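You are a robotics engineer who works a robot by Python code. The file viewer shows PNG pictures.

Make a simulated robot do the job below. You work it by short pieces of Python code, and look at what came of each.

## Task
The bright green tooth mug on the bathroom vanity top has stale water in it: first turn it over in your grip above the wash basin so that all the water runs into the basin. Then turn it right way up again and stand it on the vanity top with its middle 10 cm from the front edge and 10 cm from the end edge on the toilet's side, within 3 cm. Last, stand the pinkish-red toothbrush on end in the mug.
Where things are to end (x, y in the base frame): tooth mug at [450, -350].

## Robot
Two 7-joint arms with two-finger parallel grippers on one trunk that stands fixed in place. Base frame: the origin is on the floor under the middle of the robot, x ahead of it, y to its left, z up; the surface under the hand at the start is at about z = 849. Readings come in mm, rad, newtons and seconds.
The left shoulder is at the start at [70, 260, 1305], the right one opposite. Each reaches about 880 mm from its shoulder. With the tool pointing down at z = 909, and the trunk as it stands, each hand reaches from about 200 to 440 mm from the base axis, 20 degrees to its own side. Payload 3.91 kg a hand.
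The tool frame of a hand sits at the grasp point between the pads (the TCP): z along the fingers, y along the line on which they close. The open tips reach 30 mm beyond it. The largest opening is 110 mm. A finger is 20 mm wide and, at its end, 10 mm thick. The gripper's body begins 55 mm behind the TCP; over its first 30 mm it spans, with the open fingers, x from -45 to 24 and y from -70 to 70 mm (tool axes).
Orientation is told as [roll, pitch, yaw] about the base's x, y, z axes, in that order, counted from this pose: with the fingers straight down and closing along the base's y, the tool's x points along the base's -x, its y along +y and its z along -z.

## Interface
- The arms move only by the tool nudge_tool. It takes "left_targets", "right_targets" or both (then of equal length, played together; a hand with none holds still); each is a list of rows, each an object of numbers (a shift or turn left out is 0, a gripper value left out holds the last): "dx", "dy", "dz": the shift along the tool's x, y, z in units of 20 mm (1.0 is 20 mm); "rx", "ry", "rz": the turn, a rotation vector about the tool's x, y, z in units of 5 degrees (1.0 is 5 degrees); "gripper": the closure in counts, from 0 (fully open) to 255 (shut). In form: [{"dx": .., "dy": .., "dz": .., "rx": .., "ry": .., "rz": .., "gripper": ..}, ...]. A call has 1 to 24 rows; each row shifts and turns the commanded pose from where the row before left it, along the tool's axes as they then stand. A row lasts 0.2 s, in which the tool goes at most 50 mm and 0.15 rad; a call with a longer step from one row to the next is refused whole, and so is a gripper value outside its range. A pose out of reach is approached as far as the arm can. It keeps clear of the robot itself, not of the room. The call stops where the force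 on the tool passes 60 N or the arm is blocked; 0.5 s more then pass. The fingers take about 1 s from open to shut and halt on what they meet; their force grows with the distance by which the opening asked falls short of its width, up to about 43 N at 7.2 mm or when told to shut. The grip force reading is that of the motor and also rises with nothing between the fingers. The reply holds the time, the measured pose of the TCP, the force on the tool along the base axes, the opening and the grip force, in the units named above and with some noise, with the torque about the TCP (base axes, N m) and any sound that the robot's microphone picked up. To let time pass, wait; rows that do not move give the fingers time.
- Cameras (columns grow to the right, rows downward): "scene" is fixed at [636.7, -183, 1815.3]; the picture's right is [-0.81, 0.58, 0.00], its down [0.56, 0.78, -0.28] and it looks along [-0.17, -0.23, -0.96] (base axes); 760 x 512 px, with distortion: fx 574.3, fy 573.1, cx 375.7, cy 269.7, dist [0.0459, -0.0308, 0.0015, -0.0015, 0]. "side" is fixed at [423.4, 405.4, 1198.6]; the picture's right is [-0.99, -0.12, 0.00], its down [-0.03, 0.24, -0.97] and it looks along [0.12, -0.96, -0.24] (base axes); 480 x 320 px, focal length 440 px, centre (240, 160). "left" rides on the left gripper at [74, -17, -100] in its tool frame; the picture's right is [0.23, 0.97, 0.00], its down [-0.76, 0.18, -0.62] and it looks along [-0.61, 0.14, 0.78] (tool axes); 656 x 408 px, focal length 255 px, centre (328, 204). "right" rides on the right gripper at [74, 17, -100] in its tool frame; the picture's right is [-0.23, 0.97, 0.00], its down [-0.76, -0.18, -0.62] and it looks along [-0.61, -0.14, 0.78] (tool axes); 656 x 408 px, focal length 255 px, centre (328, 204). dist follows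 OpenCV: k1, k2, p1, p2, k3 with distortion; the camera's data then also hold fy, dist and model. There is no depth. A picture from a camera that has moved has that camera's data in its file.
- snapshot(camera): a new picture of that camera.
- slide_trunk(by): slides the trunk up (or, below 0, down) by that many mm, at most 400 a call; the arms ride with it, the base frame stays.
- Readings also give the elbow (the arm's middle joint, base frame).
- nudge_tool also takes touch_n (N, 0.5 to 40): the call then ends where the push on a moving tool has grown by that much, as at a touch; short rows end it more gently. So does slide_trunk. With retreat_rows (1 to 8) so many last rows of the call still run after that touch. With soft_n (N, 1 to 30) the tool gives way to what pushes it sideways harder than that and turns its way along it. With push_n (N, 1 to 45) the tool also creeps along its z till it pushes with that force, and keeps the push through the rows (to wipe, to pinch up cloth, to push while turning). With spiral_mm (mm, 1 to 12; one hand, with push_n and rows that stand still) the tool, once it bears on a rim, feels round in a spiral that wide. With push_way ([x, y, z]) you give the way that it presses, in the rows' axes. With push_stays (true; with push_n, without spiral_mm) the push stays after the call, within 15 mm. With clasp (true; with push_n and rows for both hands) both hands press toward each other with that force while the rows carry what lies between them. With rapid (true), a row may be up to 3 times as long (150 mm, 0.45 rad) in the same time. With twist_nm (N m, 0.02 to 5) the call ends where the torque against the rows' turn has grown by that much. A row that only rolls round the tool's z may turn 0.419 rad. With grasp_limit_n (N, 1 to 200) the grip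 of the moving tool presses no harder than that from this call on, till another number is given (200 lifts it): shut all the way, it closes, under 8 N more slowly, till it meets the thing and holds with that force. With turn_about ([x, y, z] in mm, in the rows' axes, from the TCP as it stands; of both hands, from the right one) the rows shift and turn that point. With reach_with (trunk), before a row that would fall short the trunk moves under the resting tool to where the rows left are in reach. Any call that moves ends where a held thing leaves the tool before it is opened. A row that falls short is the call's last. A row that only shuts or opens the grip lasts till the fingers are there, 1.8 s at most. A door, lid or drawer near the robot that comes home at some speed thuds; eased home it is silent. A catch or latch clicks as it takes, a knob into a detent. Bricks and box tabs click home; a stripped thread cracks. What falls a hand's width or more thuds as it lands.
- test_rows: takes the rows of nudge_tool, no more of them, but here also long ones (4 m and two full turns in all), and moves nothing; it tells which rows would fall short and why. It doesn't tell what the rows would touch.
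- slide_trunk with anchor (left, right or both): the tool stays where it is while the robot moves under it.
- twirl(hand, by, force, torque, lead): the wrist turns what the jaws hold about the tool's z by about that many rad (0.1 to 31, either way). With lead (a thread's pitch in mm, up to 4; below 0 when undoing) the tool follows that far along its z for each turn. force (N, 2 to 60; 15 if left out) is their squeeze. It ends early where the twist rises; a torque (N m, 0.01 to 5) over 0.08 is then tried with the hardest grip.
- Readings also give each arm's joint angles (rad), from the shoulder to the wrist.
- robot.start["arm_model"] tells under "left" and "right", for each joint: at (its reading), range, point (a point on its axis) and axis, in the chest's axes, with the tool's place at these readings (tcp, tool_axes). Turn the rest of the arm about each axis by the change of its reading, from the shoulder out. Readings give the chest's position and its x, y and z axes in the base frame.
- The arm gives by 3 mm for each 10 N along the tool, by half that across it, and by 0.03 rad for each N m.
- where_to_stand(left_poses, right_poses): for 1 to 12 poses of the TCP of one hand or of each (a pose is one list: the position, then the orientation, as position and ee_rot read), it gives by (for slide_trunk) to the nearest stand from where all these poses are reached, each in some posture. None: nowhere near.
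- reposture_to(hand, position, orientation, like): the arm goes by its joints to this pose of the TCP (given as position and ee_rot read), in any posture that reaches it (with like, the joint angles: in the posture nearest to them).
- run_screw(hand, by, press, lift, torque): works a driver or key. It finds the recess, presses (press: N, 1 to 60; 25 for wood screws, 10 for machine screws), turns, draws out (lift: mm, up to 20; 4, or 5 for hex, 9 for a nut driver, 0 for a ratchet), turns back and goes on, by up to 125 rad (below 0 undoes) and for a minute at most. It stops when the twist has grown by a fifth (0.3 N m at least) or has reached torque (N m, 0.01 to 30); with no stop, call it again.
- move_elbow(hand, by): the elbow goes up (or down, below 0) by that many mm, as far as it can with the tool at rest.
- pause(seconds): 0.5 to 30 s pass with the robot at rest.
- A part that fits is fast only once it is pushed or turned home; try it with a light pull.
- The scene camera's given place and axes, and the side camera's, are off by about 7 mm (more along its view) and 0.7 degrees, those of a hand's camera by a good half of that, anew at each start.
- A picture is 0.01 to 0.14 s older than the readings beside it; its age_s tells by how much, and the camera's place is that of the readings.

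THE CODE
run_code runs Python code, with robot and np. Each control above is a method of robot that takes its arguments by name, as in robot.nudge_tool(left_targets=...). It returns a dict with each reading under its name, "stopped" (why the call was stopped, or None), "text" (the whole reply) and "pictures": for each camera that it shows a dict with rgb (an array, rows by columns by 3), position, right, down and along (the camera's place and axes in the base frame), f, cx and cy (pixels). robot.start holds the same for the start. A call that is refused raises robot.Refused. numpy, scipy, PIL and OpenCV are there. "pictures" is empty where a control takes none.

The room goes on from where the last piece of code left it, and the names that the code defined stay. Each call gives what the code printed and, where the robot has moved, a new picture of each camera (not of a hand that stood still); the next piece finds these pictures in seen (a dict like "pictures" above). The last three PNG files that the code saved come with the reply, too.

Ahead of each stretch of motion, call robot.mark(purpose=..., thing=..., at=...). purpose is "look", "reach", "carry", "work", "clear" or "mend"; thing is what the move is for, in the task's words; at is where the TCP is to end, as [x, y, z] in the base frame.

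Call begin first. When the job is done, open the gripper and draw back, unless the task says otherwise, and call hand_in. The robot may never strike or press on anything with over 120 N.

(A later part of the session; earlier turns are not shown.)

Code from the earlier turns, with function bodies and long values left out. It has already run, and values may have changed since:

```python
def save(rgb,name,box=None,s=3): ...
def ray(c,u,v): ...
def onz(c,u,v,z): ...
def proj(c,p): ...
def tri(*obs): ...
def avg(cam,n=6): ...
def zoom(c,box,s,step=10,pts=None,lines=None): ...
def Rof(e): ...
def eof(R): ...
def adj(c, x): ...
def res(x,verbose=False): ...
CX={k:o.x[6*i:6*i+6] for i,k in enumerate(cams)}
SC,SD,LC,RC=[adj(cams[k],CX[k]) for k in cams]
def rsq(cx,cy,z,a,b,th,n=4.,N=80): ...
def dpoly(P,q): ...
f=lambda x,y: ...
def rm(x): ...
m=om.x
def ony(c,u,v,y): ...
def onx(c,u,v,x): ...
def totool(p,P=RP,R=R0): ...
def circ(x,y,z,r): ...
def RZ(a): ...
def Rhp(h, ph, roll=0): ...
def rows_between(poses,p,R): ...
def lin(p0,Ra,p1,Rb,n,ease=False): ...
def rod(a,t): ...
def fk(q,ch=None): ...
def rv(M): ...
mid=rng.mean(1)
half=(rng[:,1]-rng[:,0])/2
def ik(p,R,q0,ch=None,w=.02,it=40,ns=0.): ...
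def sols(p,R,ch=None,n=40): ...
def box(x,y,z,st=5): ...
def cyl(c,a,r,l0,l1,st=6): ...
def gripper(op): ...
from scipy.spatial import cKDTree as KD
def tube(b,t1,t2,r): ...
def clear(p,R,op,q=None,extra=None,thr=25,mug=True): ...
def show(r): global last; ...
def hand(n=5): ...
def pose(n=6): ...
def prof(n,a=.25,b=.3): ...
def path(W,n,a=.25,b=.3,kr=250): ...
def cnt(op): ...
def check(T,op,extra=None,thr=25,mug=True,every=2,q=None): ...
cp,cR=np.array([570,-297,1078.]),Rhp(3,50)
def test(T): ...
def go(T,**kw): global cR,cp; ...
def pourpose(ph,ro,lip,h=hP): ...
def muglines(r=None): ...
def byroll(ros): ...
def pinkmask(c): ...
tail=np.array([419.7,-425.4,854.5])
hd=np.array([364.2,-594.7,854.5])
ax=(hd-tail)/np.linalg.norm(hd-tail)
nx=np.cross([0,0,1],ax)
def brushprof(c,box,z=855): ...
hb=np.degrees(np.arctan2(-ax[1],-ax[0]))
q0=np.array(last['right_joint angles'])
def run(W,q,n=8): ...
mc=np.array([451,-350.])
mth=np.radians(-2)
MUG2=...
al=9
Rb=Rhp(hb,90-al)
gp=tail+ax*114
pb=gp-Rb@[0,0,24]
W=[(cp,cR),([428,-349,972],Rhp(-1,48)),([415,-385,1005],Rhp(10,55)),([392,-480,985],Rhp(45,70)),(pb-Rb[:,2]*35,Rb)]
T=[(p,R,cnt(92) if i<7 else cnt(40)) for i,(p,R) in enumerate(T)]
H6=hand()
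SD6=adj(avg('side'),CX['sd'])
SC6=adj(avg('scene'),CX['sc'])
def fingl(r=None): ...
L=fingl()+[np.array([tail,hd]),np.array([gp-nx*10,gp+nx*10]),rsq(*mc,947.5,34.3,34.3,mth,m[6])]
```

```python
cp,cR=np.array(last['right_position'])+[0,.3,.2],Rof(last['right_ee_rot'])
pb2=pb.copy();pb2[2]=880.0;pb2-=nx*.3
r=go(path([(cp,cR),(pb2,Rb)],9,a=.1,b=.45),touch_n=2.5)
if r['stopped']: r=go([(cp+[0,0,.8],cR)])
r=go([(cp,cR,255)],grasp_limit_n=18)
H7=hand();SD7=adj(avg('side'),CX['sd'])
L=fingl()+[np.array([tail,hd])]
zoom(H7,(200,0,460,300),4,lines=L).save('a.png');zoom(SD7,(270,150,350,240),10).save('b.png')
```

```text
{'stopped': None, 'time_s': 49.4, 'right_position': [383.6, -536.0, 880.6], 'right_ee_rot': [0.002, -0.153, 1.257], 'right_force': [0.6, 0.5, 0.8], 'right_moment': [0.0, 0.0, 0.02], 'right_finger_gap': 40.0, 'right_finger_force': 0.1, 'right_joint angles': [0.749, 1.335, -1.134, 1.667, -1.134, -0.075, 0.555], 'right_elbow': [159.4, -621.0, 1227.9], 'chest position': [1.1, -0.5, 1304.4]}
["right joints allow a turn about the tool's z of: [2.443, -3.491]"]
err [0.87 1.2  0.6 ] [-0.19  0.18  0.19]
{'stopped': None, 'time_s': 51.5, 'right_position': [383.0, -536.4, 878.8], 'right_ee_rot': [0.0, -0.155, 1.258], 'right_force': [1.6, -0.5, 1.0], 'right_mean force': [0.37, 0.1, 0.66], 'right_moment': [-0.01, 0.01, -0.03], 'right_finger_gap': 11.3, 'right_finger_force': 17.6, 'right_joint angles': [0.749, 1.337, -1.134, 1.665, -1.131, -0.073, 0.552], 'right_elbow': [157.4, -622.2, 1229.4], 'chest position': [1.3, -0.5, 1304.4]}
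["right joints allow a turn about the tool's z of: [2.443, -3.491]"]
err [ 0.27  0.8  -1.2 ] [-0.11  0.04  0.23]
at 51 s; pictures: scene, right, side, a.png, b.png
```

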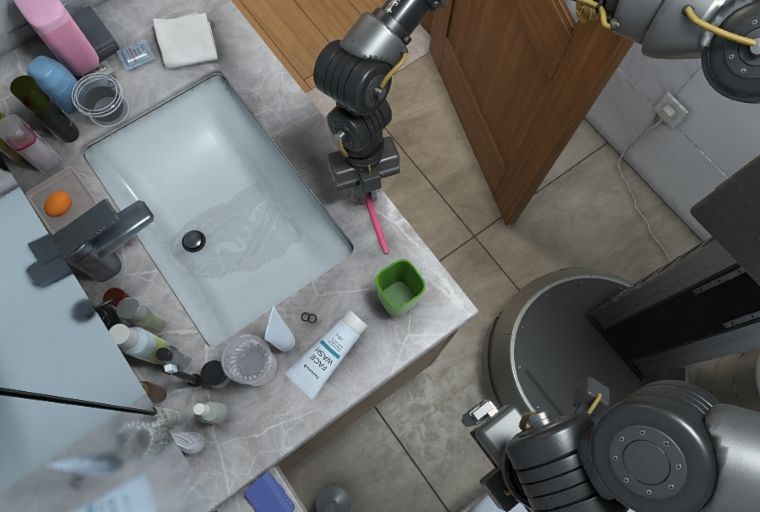

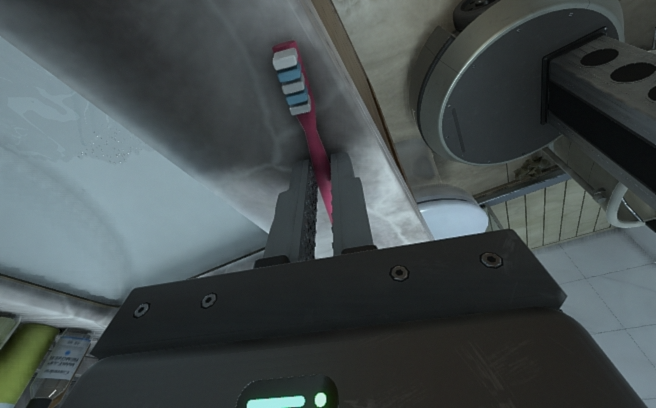

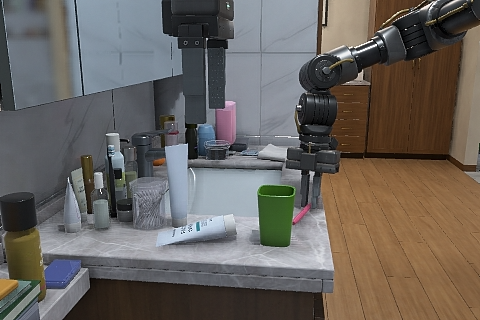

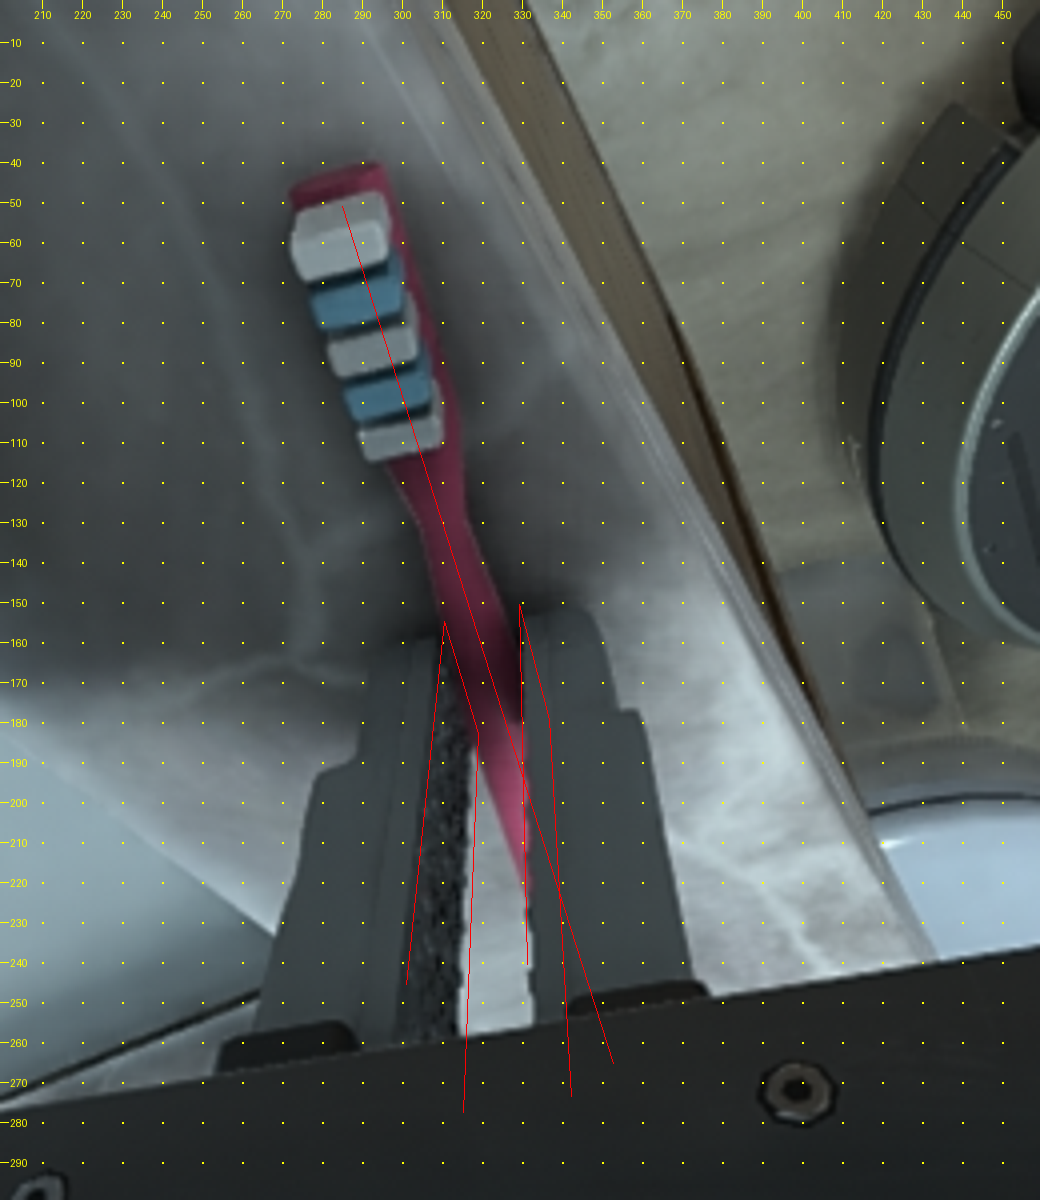

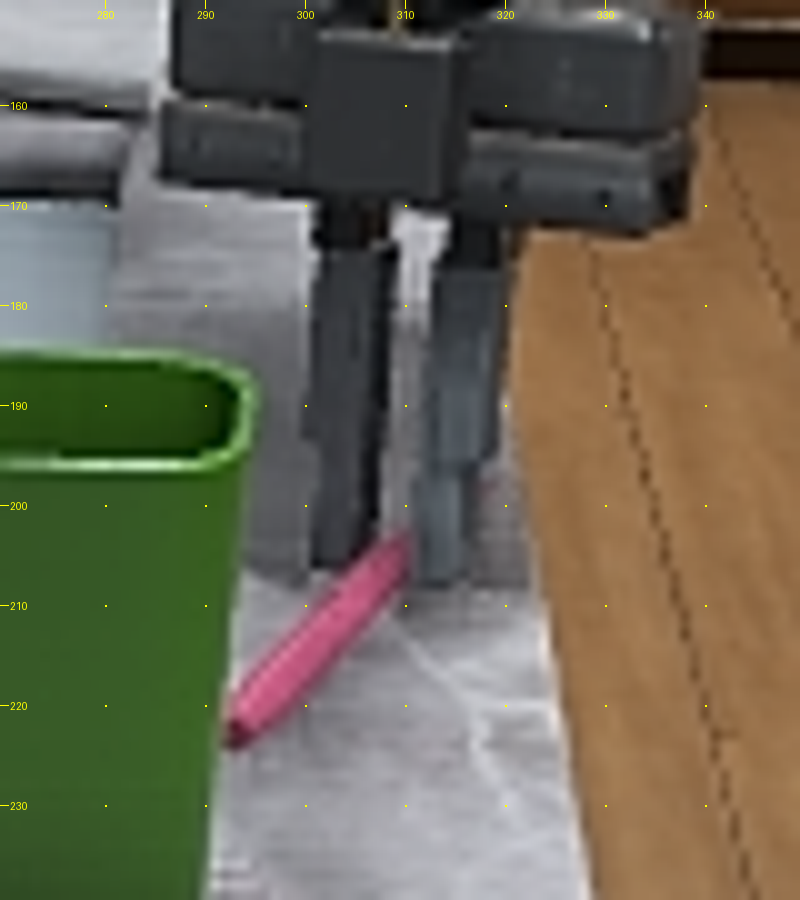

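```python
pB,RB=np.array(last['right_position'])+[0,0,1.5],Rof(last['right_ee_rot'])
tailT,headT=RB.T@(tail-pB),RB.T@(tail+ax*182-pB);print(tailT,headT)
BRt=cyl(tailT,headT-tailT,6.5,0,182,4)
Re=Rhp(40,23,-180);dg=RZ(43)@[1,0,0]
tgt=np.r_[mc,853.]+dg*4
pe=tgt-Re@tailT;pa=pe+[0,0,118];print(pe,pa)
W=[(cp,cR),(cp+[2,3,42],Rhp(71,80,-4)),([398,-505,995],Rhp(63,64,-58)),([425,-445,1062],Rhp(52,42,-125)),([448,-380,1093],Rhp(43,27,-170)),(pa,Re)]
T=path(W,31,a=.14,b=.17,kr=300)
q=np.array(last['right_joint angles'])
for i,(p,R) in enumerate(T):
    q,e=ik(p,R,q,ns=.05)
    if i%2==0: print(i,p.round(),(p+R@tailT).round(),q,round(e,3),clear(p,R,12,q,BRt,50))
print([round(float(np.linalg.norm(rv(a[1].T@b[1]))),3) for a,b in zip(T,T[1:])])
print(robot.test_rows(right_targets=rows_between(T[::2]+[(pe,Re)],cp,cR))['text'])
print(clear(pe,Re,30,None,BRt,50))
```

```text
[-111.52   -0.76   43.54] [68.29 -0.04 15.44]
[ 457.09 -345.61  972.67] [ 457.09 -345.61 1090.67]
0 [ 383. -537.  884.] [ 420. -426.  859.] [ 0.75  1.34 -1.14  1.67 -1.13 -0.07  0.56] 0.0 {'fing-top': 4.4, 'load-top': 3.4}
2 [ 384. -535.  918.] [ 417. -422.  894.] [ 0.81  1.38 -1.11  1.73 -1.2  -0.04  0.56] 0.0 {'fing-top': 37.6, 'load-top': 35.9, 'load-mug': 45.3}
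4 [ 387. -529.  946.] [ 406. -412.  926.] [ 0.85  1.42 -1.1   1.79 -1.21  0.01  0.45] 0.0 {'load-mug': 37.2}
6 [ 391. -522.  966.] [ 385. -403.  952.] [ 0.86  1.47 -1.09  1.83 -1.15  0.08  0.23] 0.0 {'load-mug': 40.1}
8 [ 394. -513.  981.] [ 362. -399.  969.] [ 0.86  1.5  -1.09  1.84 -1.09  0.17 -0.02] 0.0 {}
10 [ 398. -504.  996.] [ 346. -397.  983.] [ 0.87  1.53 -1.08  1.85 -1.04  0.24 -0.22] 0.0 {}
12 [ 403. -494. 1012.] [ 336. -397.  993.] [ 0.87  1.55 -1.08  1.88 -0.98  0.28 -0.39] 0.0 {}
14 [ 409. -482. 1028.] [ 330. -398.  996.] [ 0.86  1.59 -1.08  1.93 -0.86  0.31 -0.57] 0.0 {}
16 [ 415. -469. 1042.] [ 331. -398.  993.] [ 0.84  1.62 -1.1   1.97 -0.72  0.33 -0.75] 0.0 {}
18 [ 421. -455. 1054.] [ 339. -398.  989.] [ 0.83  1.65 -1.13  2.01 -0.59  0.33 -0.93] 0.0 {}
20 [ 427. -439. 1066.] [ 352. -395.  984.] [ 0.82  1.66 -1.14  2.05 -0.49  0.31 -1.1 ] 0.0 {}
22 [ 433. -423. 1079.] [ 371. -393.  981.] [ 0.81  1.67 -1.16  2.1  -0.38  0.26 -1.28] 0.0 {}
24 [ 440. -404. 1089.] [ 398. -386.  979.] [ 0.8   1.66 -1.19  2.16 -0.24  0.18 -1.49] 0.0 {'load-mug': 34.1}
26 [ 448. -380. 1093.] [ 426. -373.  975.] [ 0.78  1.63 -1.23  2.21 -0.11  0.08 -1.69] 0.0 {'load-mug': 27.1}
28 [ 455. -355. 1092.] [ 447. -355.  972.] [ 0.76  1.58 -1.25  2.26 -0.03 -0.04 -1.84] 0.0 {'load-mug': 34.4}
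30 [ 457. -346. 1091.] [ 454. -347.  971.] [ 0.75  1.56 -1.25  2.28 -0.   -0.09 -1.89] 0.0 {'load-mug': 33.7}
[0.014, 0.028, 0.054, 0.094, 0.116, 0.129, 0.134, 0.13, 0.12, 0.104, 0.102, 0.11, 0.116, 0.121, 0.123, 0.124, 0.121, 0.117, 0.111, 0.107, 0.112, 0.116, 0.119, 0.12, 0.117, 0.096, 0.074, 0.055, 0.033, 0.011]
every row is in reach
{'fing-mug': 4.3, 'body-mug': 23.4, 'load-top': 3.9, 'load-mug': 5.1}
at 51 s; pictures: scene, side
```

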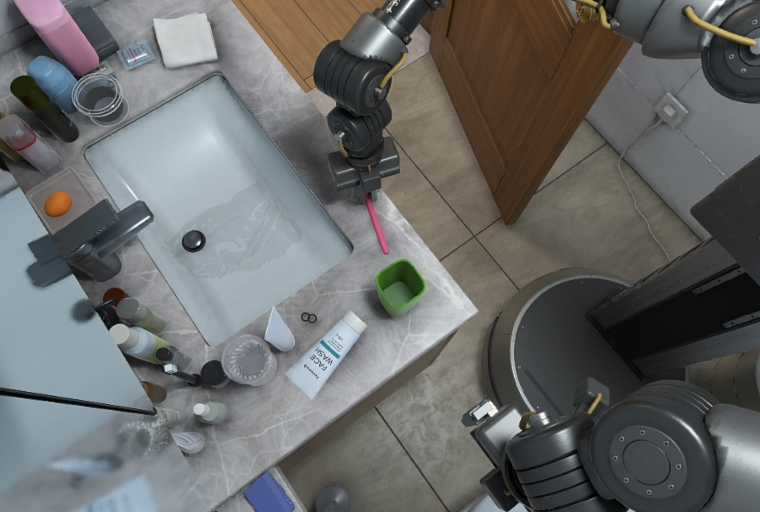

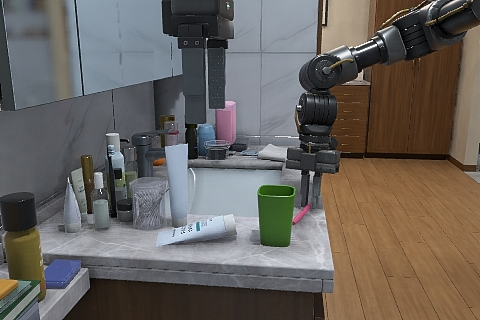

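```python
robot.mark(purpose='carry',thing='pinkish-red toothbrush',at=[float(x) for x in pe])
r=go(T[:7])
if not r['stopped'] and r['right_finger_gap']>7: r=go(T[7:])
H8=hand();SD8=adj(avg('side'),CX['sd']);SC8=adj(avg('scene'),CX['sc'])
def brl():
    pm,Rm=np.array(last['right_position']),Rof(last['right_ee_rot']);return [np.array([tailT,headT])@Rm.T+pm,rsq(*mc,947.5,34.3,34.3,mth,m[6])]
L=brl()
zoom(H8,(200,0,460,300),3,lines=L).save('a.png');zoom(SD8,(220,50,370,260),5,lines=L).save('b.png');zoom(SC8,(350,190,490,330),7,lines=L).save('c.png')
```

```text
{'stopped': None, 'time_s': 53.2, 'right_position': [391.0, -520.3, 966.3], 'right_ee_rot': [-0.163, -0.244, 1.689], 'right_force': [0.3, -0.3, -0.3], 'right_moment': [-0.02, 0.03, -0.03], 'right_finger_gap': 11.2, 'right_finger_force': 17.3, 'right_joint angles': [0.833, 1.461, -1.045, 1.824, -1.176, 0.079, 0.229], 'right_elbow': [132.0, -634.3, 1271.0], 'chest position': [0.8, -0.6, 1304.4]}
["right joints allow a turn about the tool's z of: [2.793, -3.142]"]
err [0.28 1.55 0.06] [-0.12  0.03  0.1 ]
{'stopped': None, 'time_s': 58.3, 'right_position': [458.4, -346.5, 1089.9], 'right_ee_rot': [-0.009, 1.173, -2.448], 'right_force': [0.3, 0.7, 0.2], 'right_moment': [-0.01, -0.02, -0.01], 'right_finger_gap': 11.2, 'right_finger_force': 17.5, 'right_joint angles': [0.677, 1.555, -1.178, 2.271, -0.005, -0.075, -1.888], 'right_elbow': [99.7, -638.5, 1283.4], 'chest position': [1.3, -0.5, 1304.4]}
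["right joints allow a turn about the tool's z of: [4.887, -1.047]"]
err [ 1.31 -0.89 -0.77] [ 0.29 -0.03  0.21]
at 58 s; pictures: scene, right, side, a.png, b.png, c.png
```

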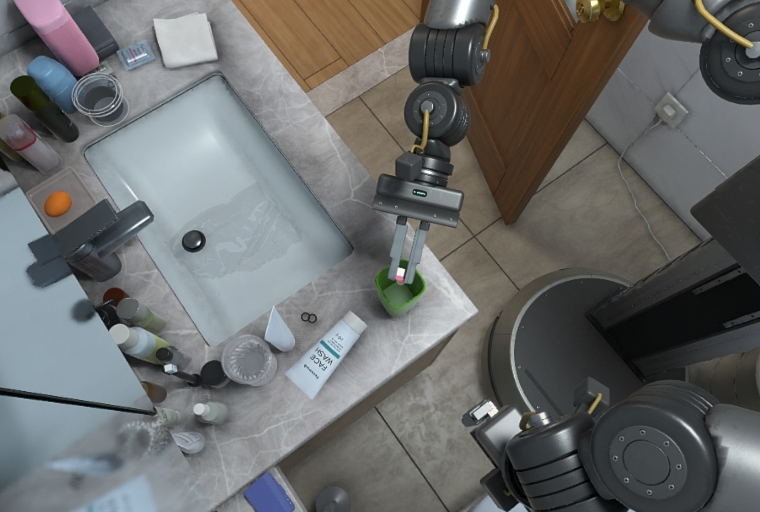

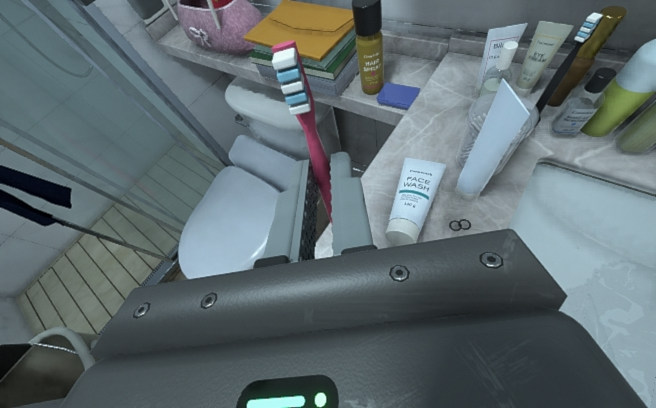

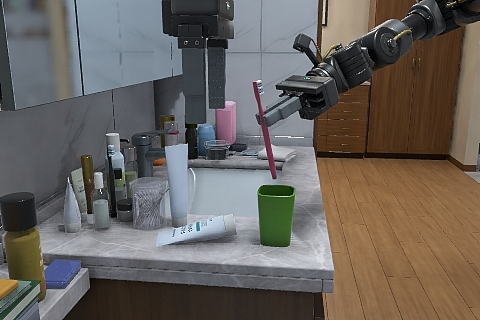

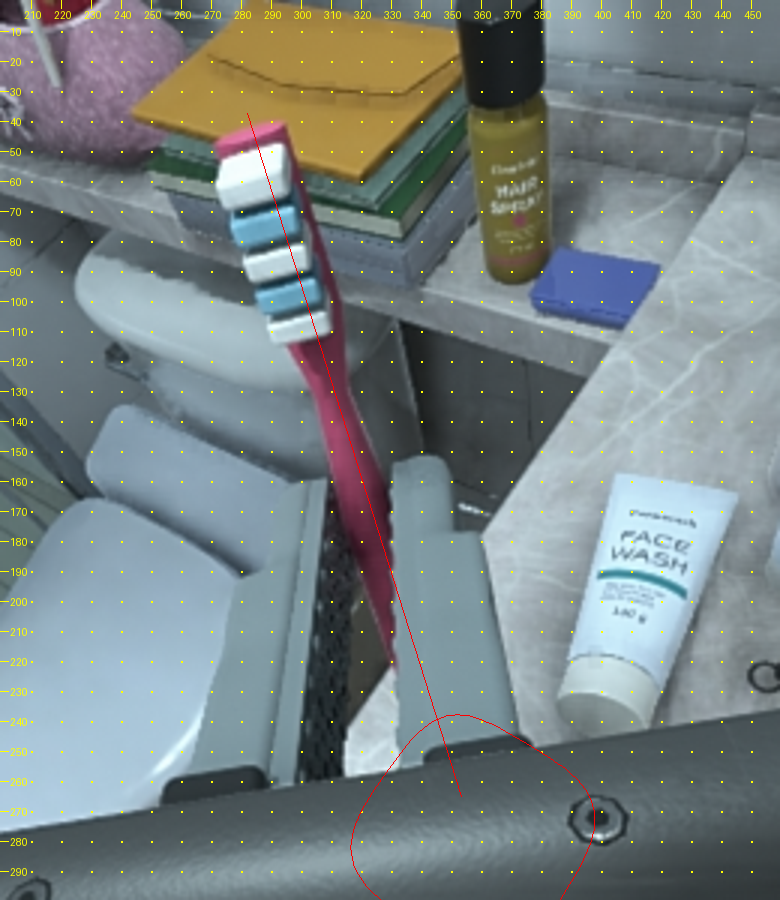

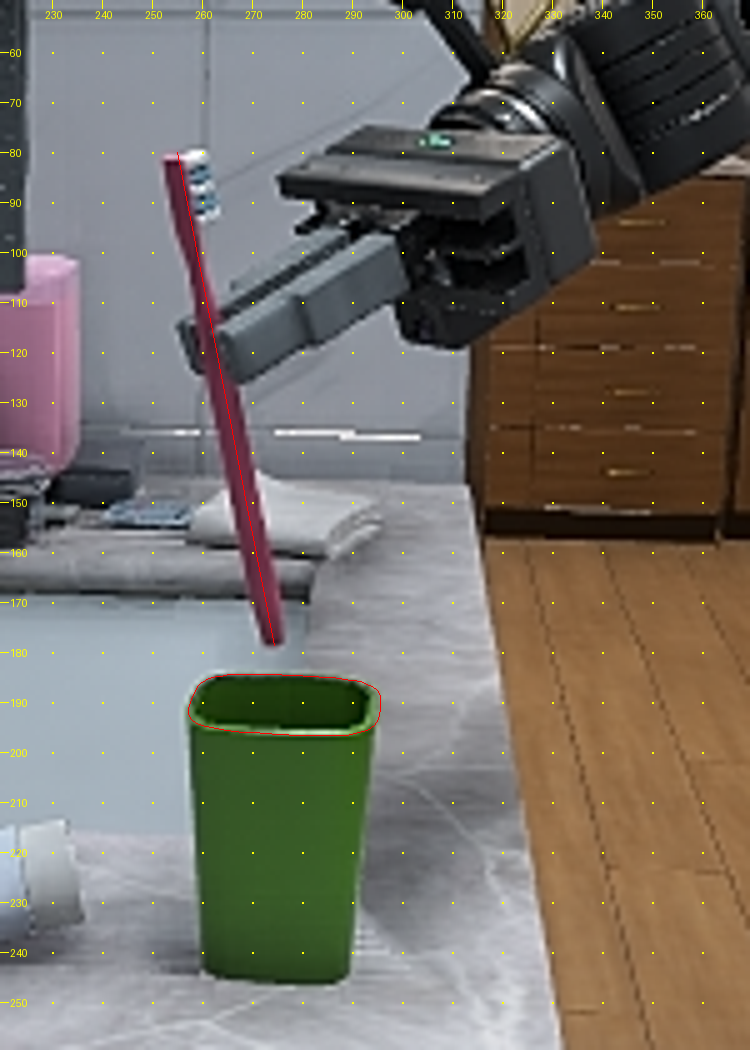

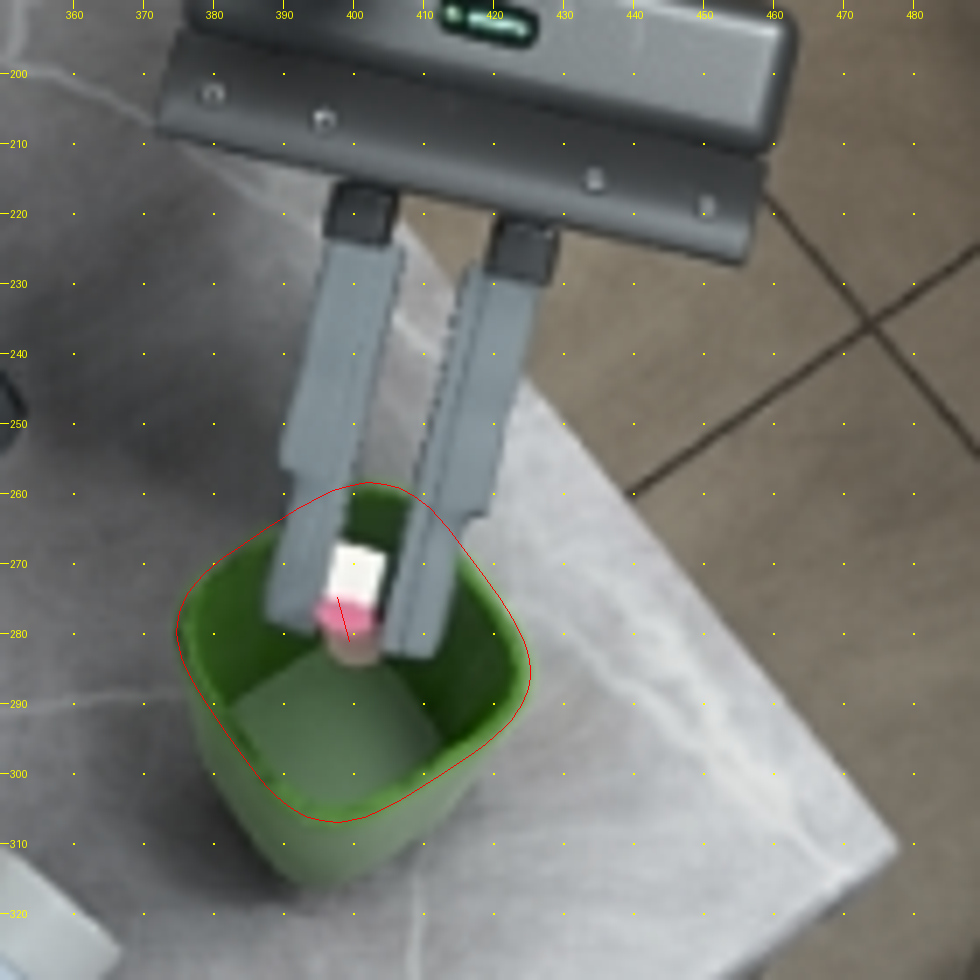

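```python
r=go(path([(cp,cR),(pe+[-.7,0,13],Re)],8,a=.3,b=.4))
if not r['stopped']: r=go(lin(cp,cR,pe+[-.7,0,-2.5],Re,8),touch_n=2)
H9=hand();SD9=adj(avg('side'),CX['sd']);SC9=adj(avg('scene'),CX['sc']);L=brl()
zoom(SD9,(220,110,370,260),7,lines=L).save('b.png');zoom(SC9,(350,210,490,340),7,lines=L).save('c.png');print(L[0])
```

```text
{'stopped': None, 'time_s': 60.3, 'right_position': [456.0, -346.9, 985.0], 'right_ee_rot': [-0.011, 1.175, -2.449], 'right_force': [-0.4, -0.3, 0.6], 'right_moment': [0.0, 0.02, -0.01], 'right_finger_gap': 11.2, 'right_finger_force': 17.8, 'right_joint angles': [0.635, 1.403, -1.443, 2.084, 0.232, -0.01, -2.091], 'right_elbow': [128.0, -626.3, 1229.3], 'chest position': [0.8, 0.5, 1302.3]}
["right joints allow a turn about the tool's z of: [5.061, -0.873]"]
err [-0.39 -1.29 -0.67] [ 0.39 -0.09  0.26]
{'stopped': "stopped in row 8 (right hand): the force on the tool changed by as much as was asked; the commanded pose now lies on the row's line, as far along as the tool got", 'time_s': 62.5, 'right_position': [456.5, -344.7, 972.0], 'right_ee_rot': [-0.014, 1.174, -2.453], 'right_force': [-0.6, 0.0, 0.9], 'right_moment': [0.07, 0.01, 0.01], 'right_finger_gap': 11.2, 'right_finger_force': 17.2, 'right_joint angles': [0.616, 1.381, -1.45, 2.058, 0.251, -0.003, -2.107], 'right_elbow': [132.6, -623.3, 1220.6], 'chest position': [0.6, 0.5, 1302.3]}
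["right joints allow a turn about the tool's z of: [5.061, -0.873]", "stopped in row 8 (right hand): the force on the tool changed by as much as was asked; the commanded pose now lies on the row's line, as far along as the tool got"]
err [0.11 0.91 1.83] [ 0.41 -0.    0.19]
[[ 453.34 -345.52  852.32]
 [ 487.71 -318.68 1029.02]]
at 62 s; pictures: scene, right, side, b.png, c.png
```

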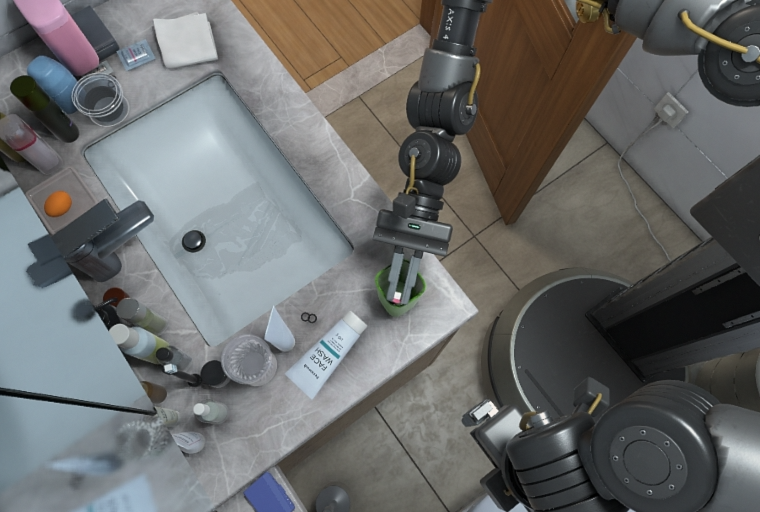

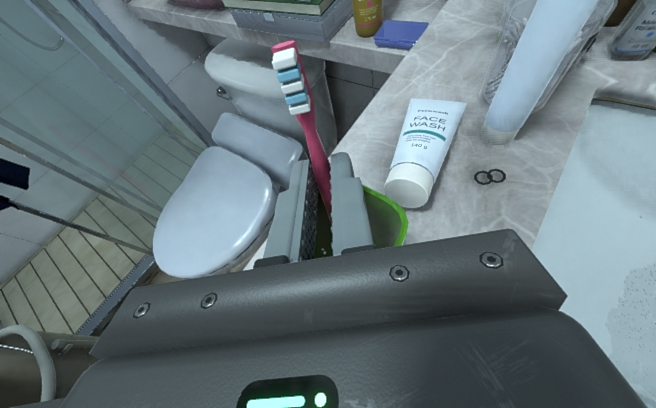

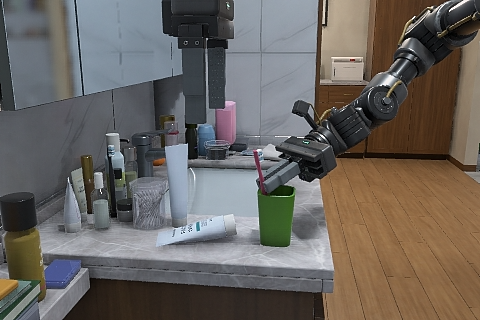

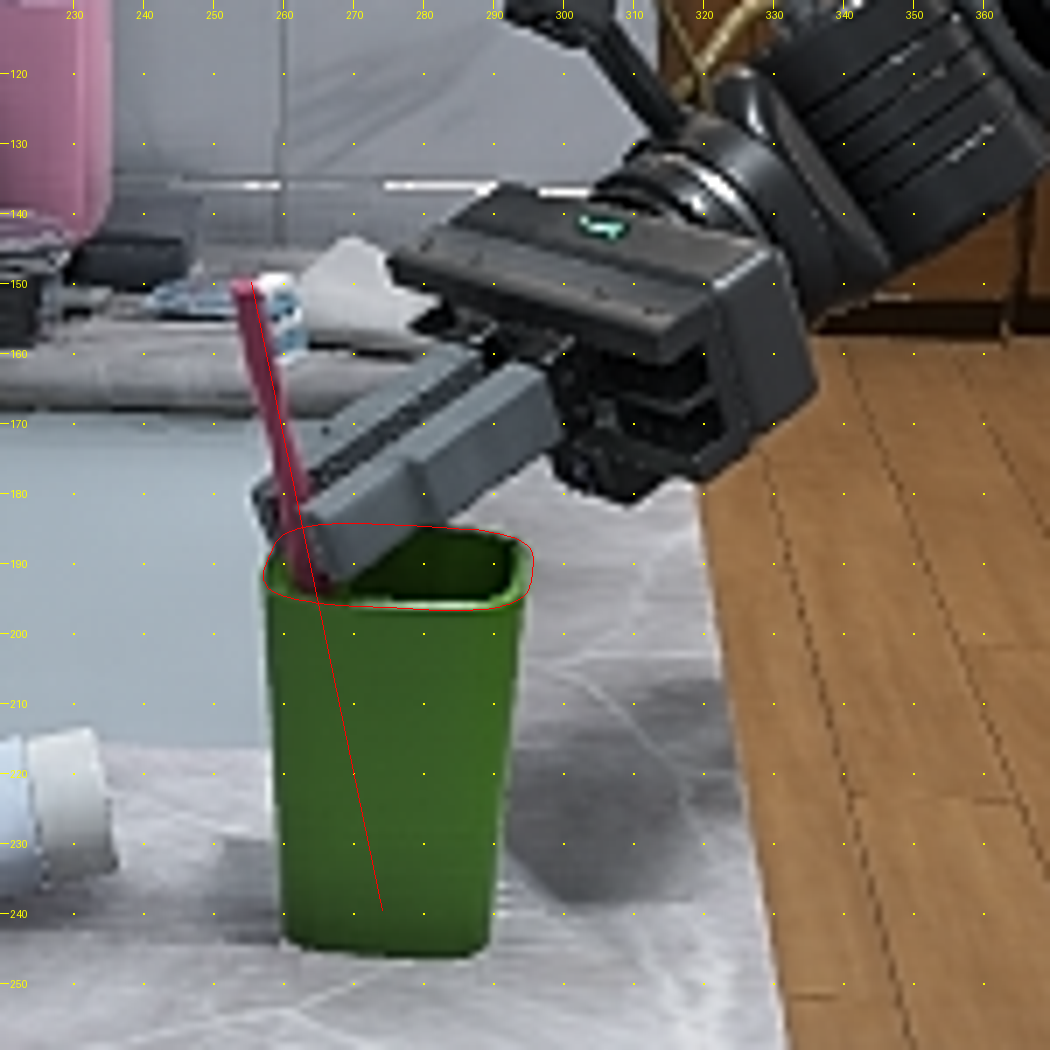

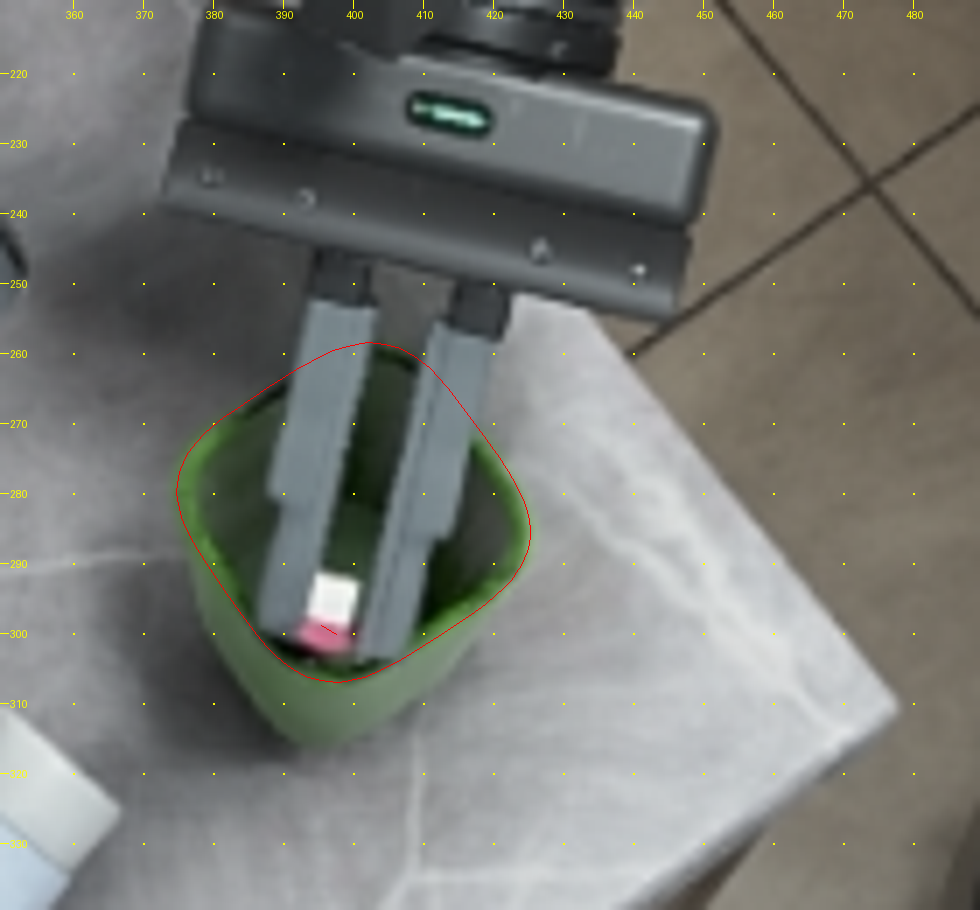

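```python
pend=cp-cR[:,2]*135+[0,0,45]
robot.mark(purpose='clear',thing='pinkish-red toothbrush',at=[float(x) for x in pend])
r=go([(cp,cR,cnt(34))])
T=path([(cp,cR),(pend,cR)],10,a=.35,b=.3);T=[(p,R,cnt(34) if i<4 else 0) for i,(p,R) in enumerate(T)]
r=go(T)
HA=hand();SDA=adj(avg('side'),CX['sd']);SCA=adj(avg('scene'),CX['sc'])
L=[rsq(450,-350,947.5,34.3,34.3,mth,m[6])]
zoom(SDA,(200,110,370,290),6,lines=L).save('a.png');zoom(SCA,(340,220,490,350),7,lines=L).save('b.png')
a=SCA['rgb']/SCA['rgb'][300:500,150:300].mean();b=SC['rgb']/SC['rgb'][300:500,150:300].mean()
save(np.clip(np.abs(a-b)*350,0,255),'c.png',None,1.8)
```

```text
{'stopped': None, 'time_s': 63.0, 'right_position': [456.6, -345.2, 971.5], 'right_ee_rot': [-0.016, 1.174, -2.454], 'right_force': [1.2, 0.1, -0.3], 'right_mean force': [-0.21, 0.08, 0.52], 'right_moment': [0.01, -0.02, 0.01], 'right_finger_gap': 34.0, 'right_finger_force': 0.0, 'right_joint angles': [0.614, 1.381, -1.45, 2.056, 0.251, -0.002, -2.107], 'right_elbow': [132.6, -623.3, 1220.6], 'chest position': [0.8, 0.3, 1302.3]}
["right joints allow a turn about the tool's z of: [5.061, -0.873]"]
err [ 0.1 -0.5 -0.5] [0.03 0.03 0.05]
{'stopped': None, 'time_s': 65.4, 'right_position': [362.4, -425.6, 1070.4], 'right_ee_rot': [-0.01, 1.167, -2.452], 'right_force': [-0.2, -0.2, 0.0], 'right_moment': [0.02, -0.02, 0.02], 'right_finger_gap': 109.8, 'right_finger_force': 0.2, 'right_joint angles': [0.553, 1.838, -1.489, 2.257, 0.367, 0.239, -2.044], 'right_elbow': [36.0, -632.4, 1365.7], 'chest position': [0.5, 0.4, 1302.3]}
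["right joints allow a turn about the tool's z of: [5.061, -0.873]"]
err [ 0.83 -0.33  1.23] [-0.32  0.25 -0.15]
at 65 s; pictures: scene, right, side, a.png, b.png, c.png
```

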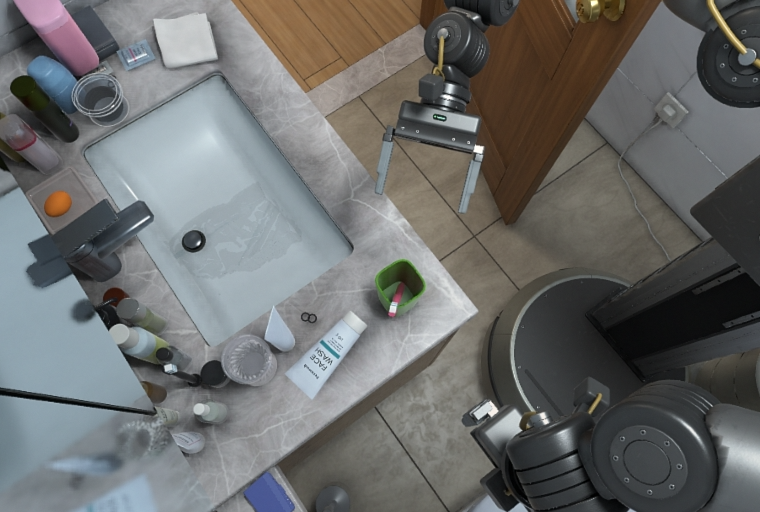

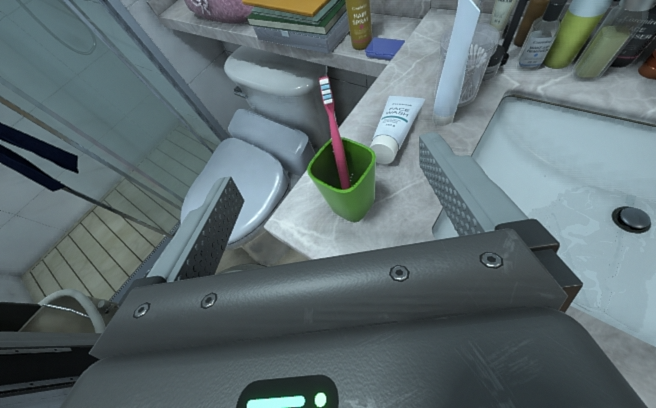

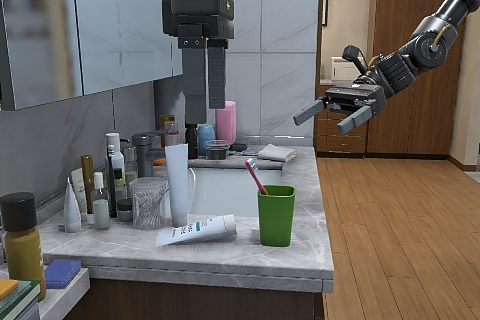

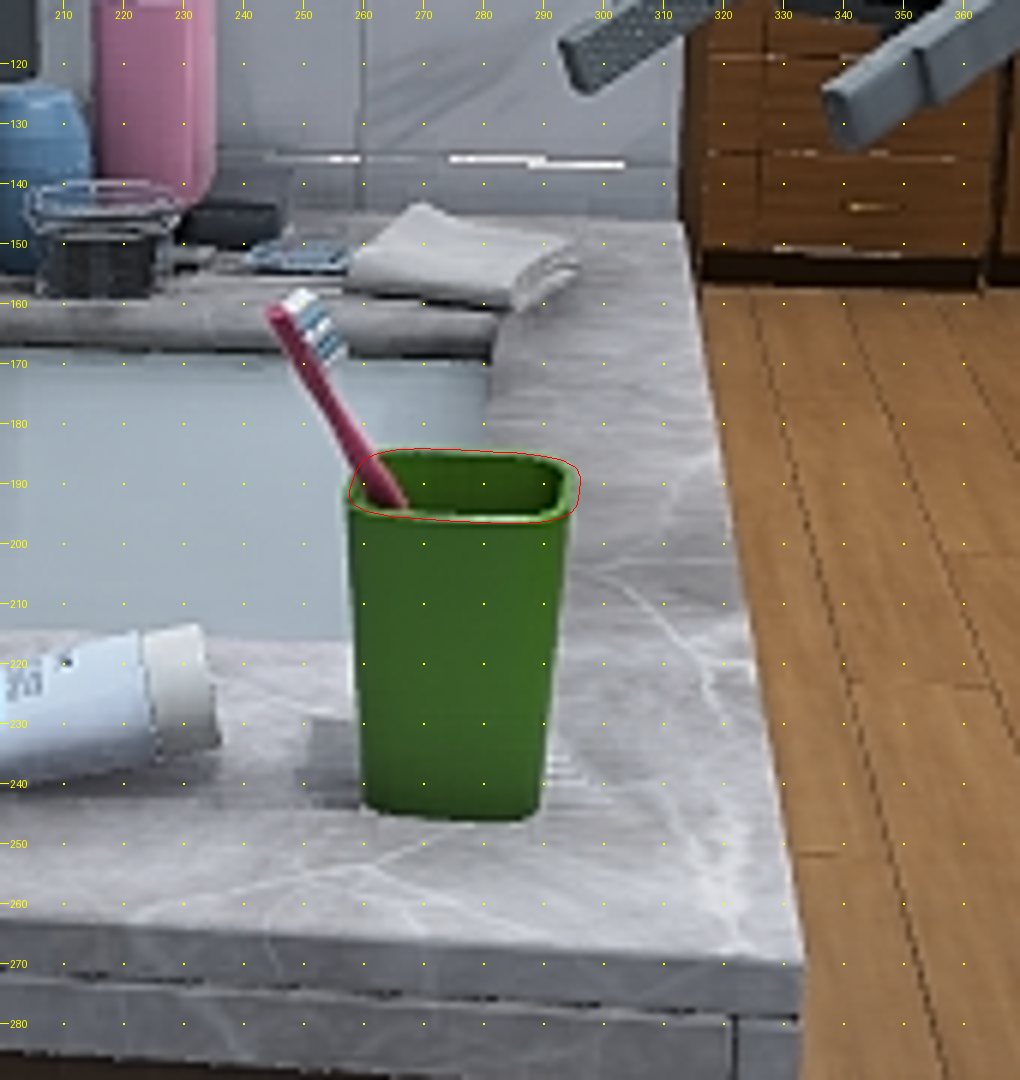

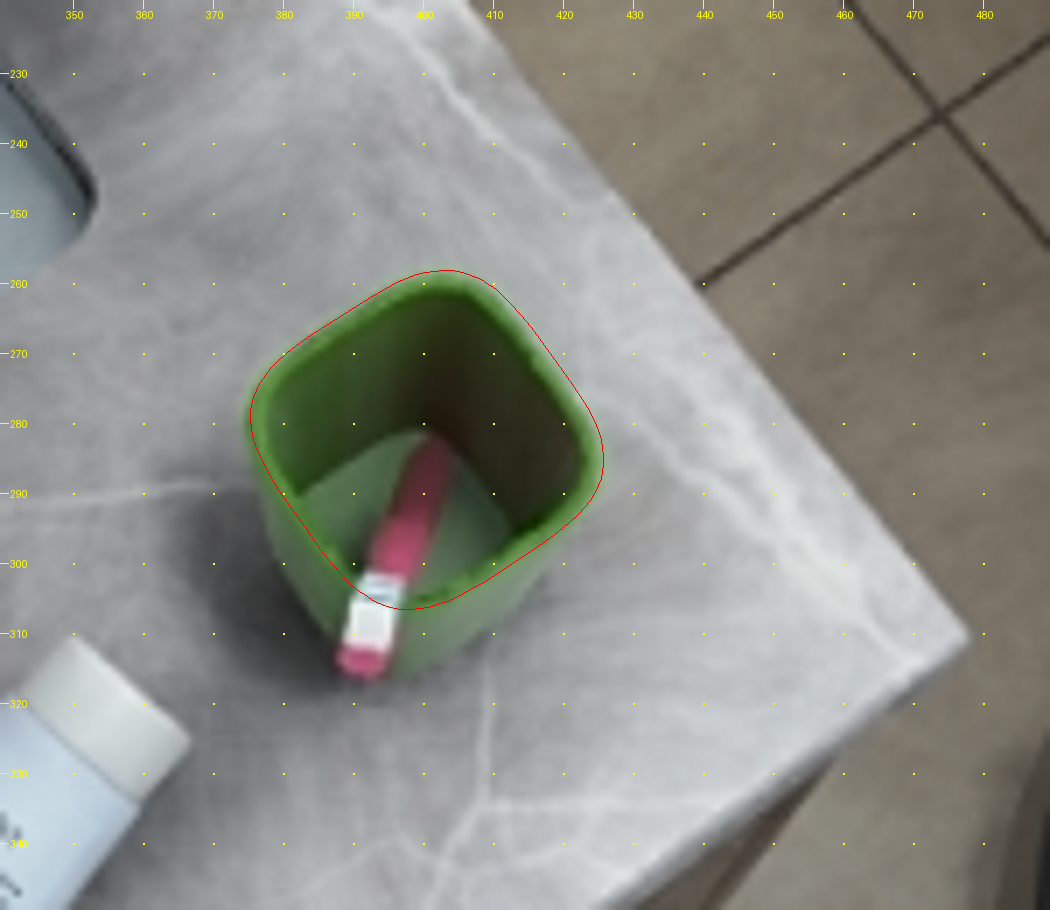

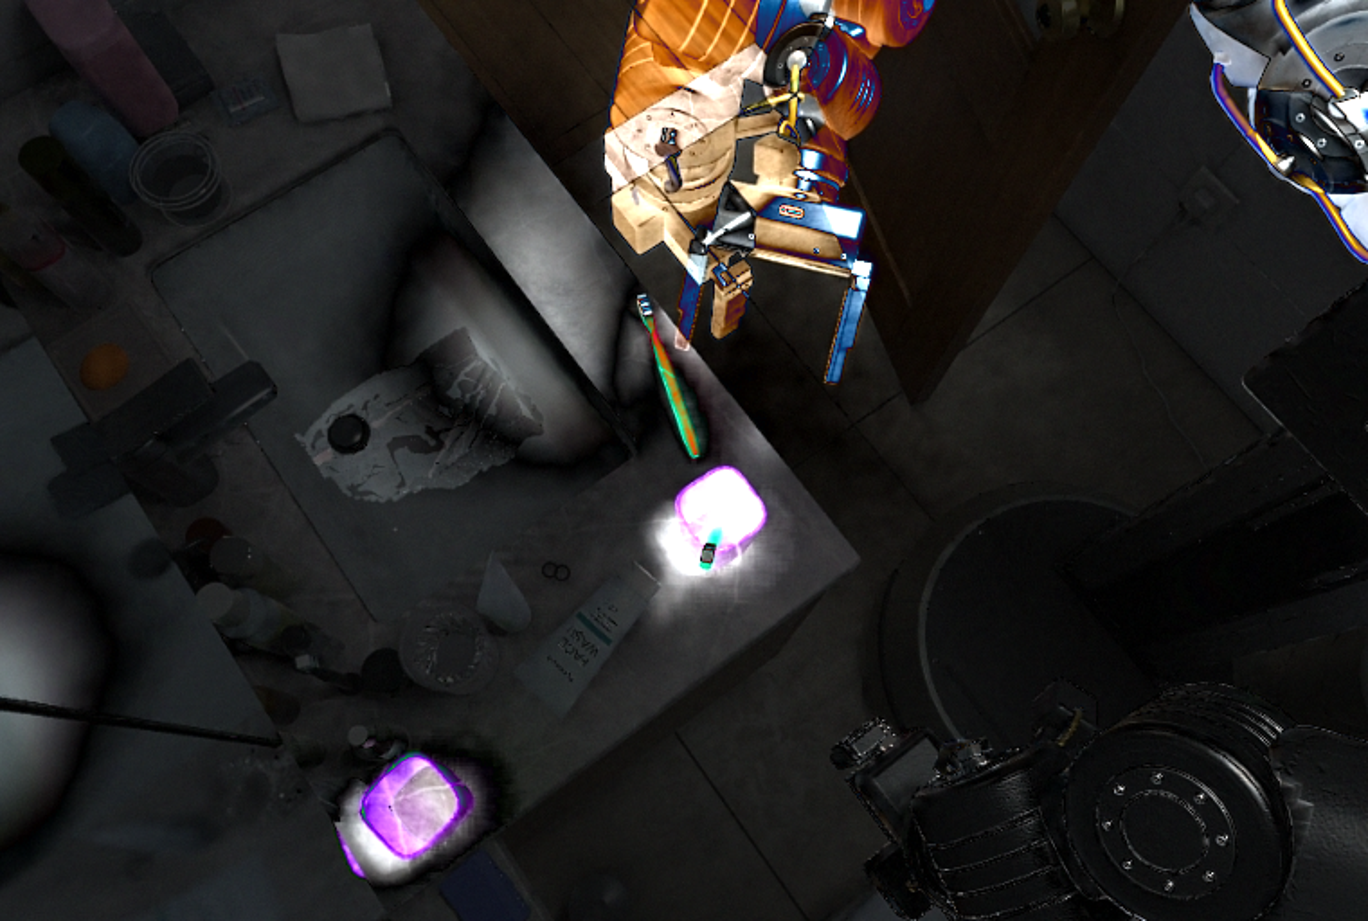

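```python
hh,e=tri((SCA,391,314),(SDA,245.3,161.3),(HA,323,77));tt=onz(SCA,402.3,283,855);d=hh-tt
print(hh,e,tt,np.linalg.norm(d),'lean',np.degrees(np.arccos(d[2]/np.linalg.norm(d))))
cc=onz(SCA,399.7,282.7,947.5);co=onz(SCA,477.8,311,849.2);print('mug',cc,'from edges',cc[:2]-co[:2])
zoom(HA,(280,60,420,240),6).save('a.png')
```

```text
[ 503.06 -308.48 1009.86] [0.8, 1.3, 1.1] [ 428.92 -364.8   855.  ] 180.6928180891078 lean 31.016669597627047
mug [ 451.67 -349.88  947.5 ] from edges [ 99.14 -99.8 ]
at 65 s; pictures: a.png
```

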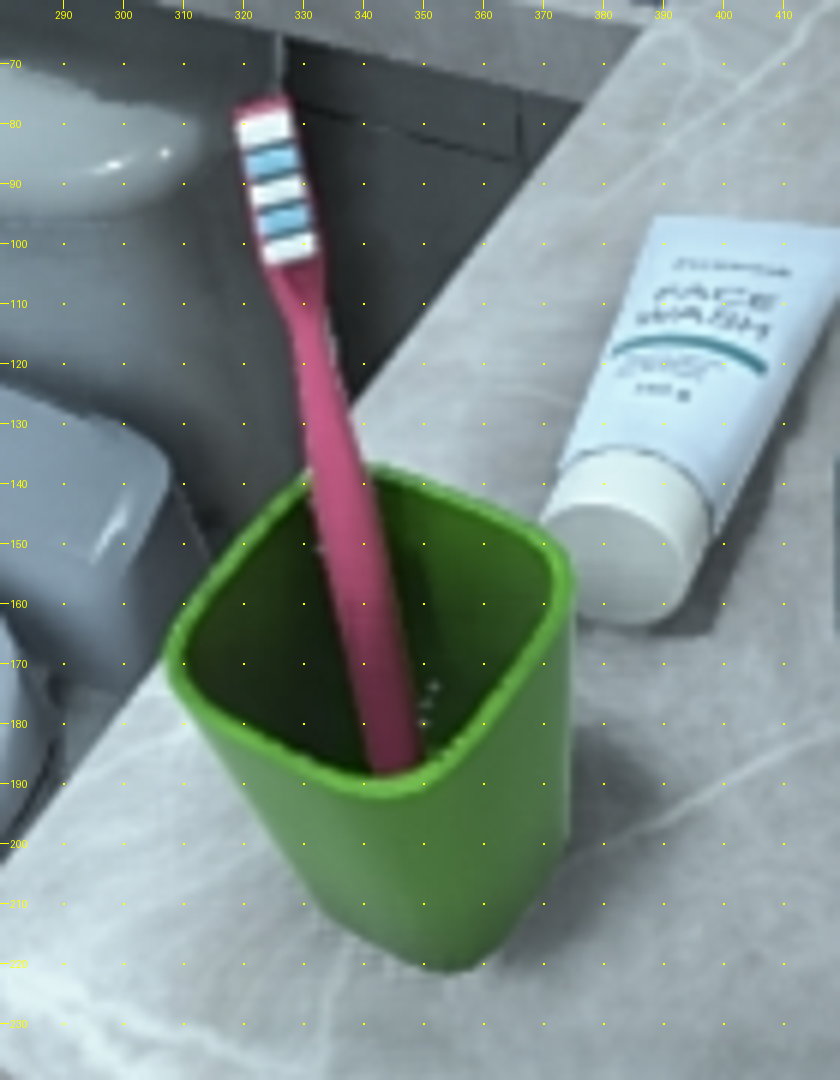

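Request:
hand_in()

```text
Handed in.
```

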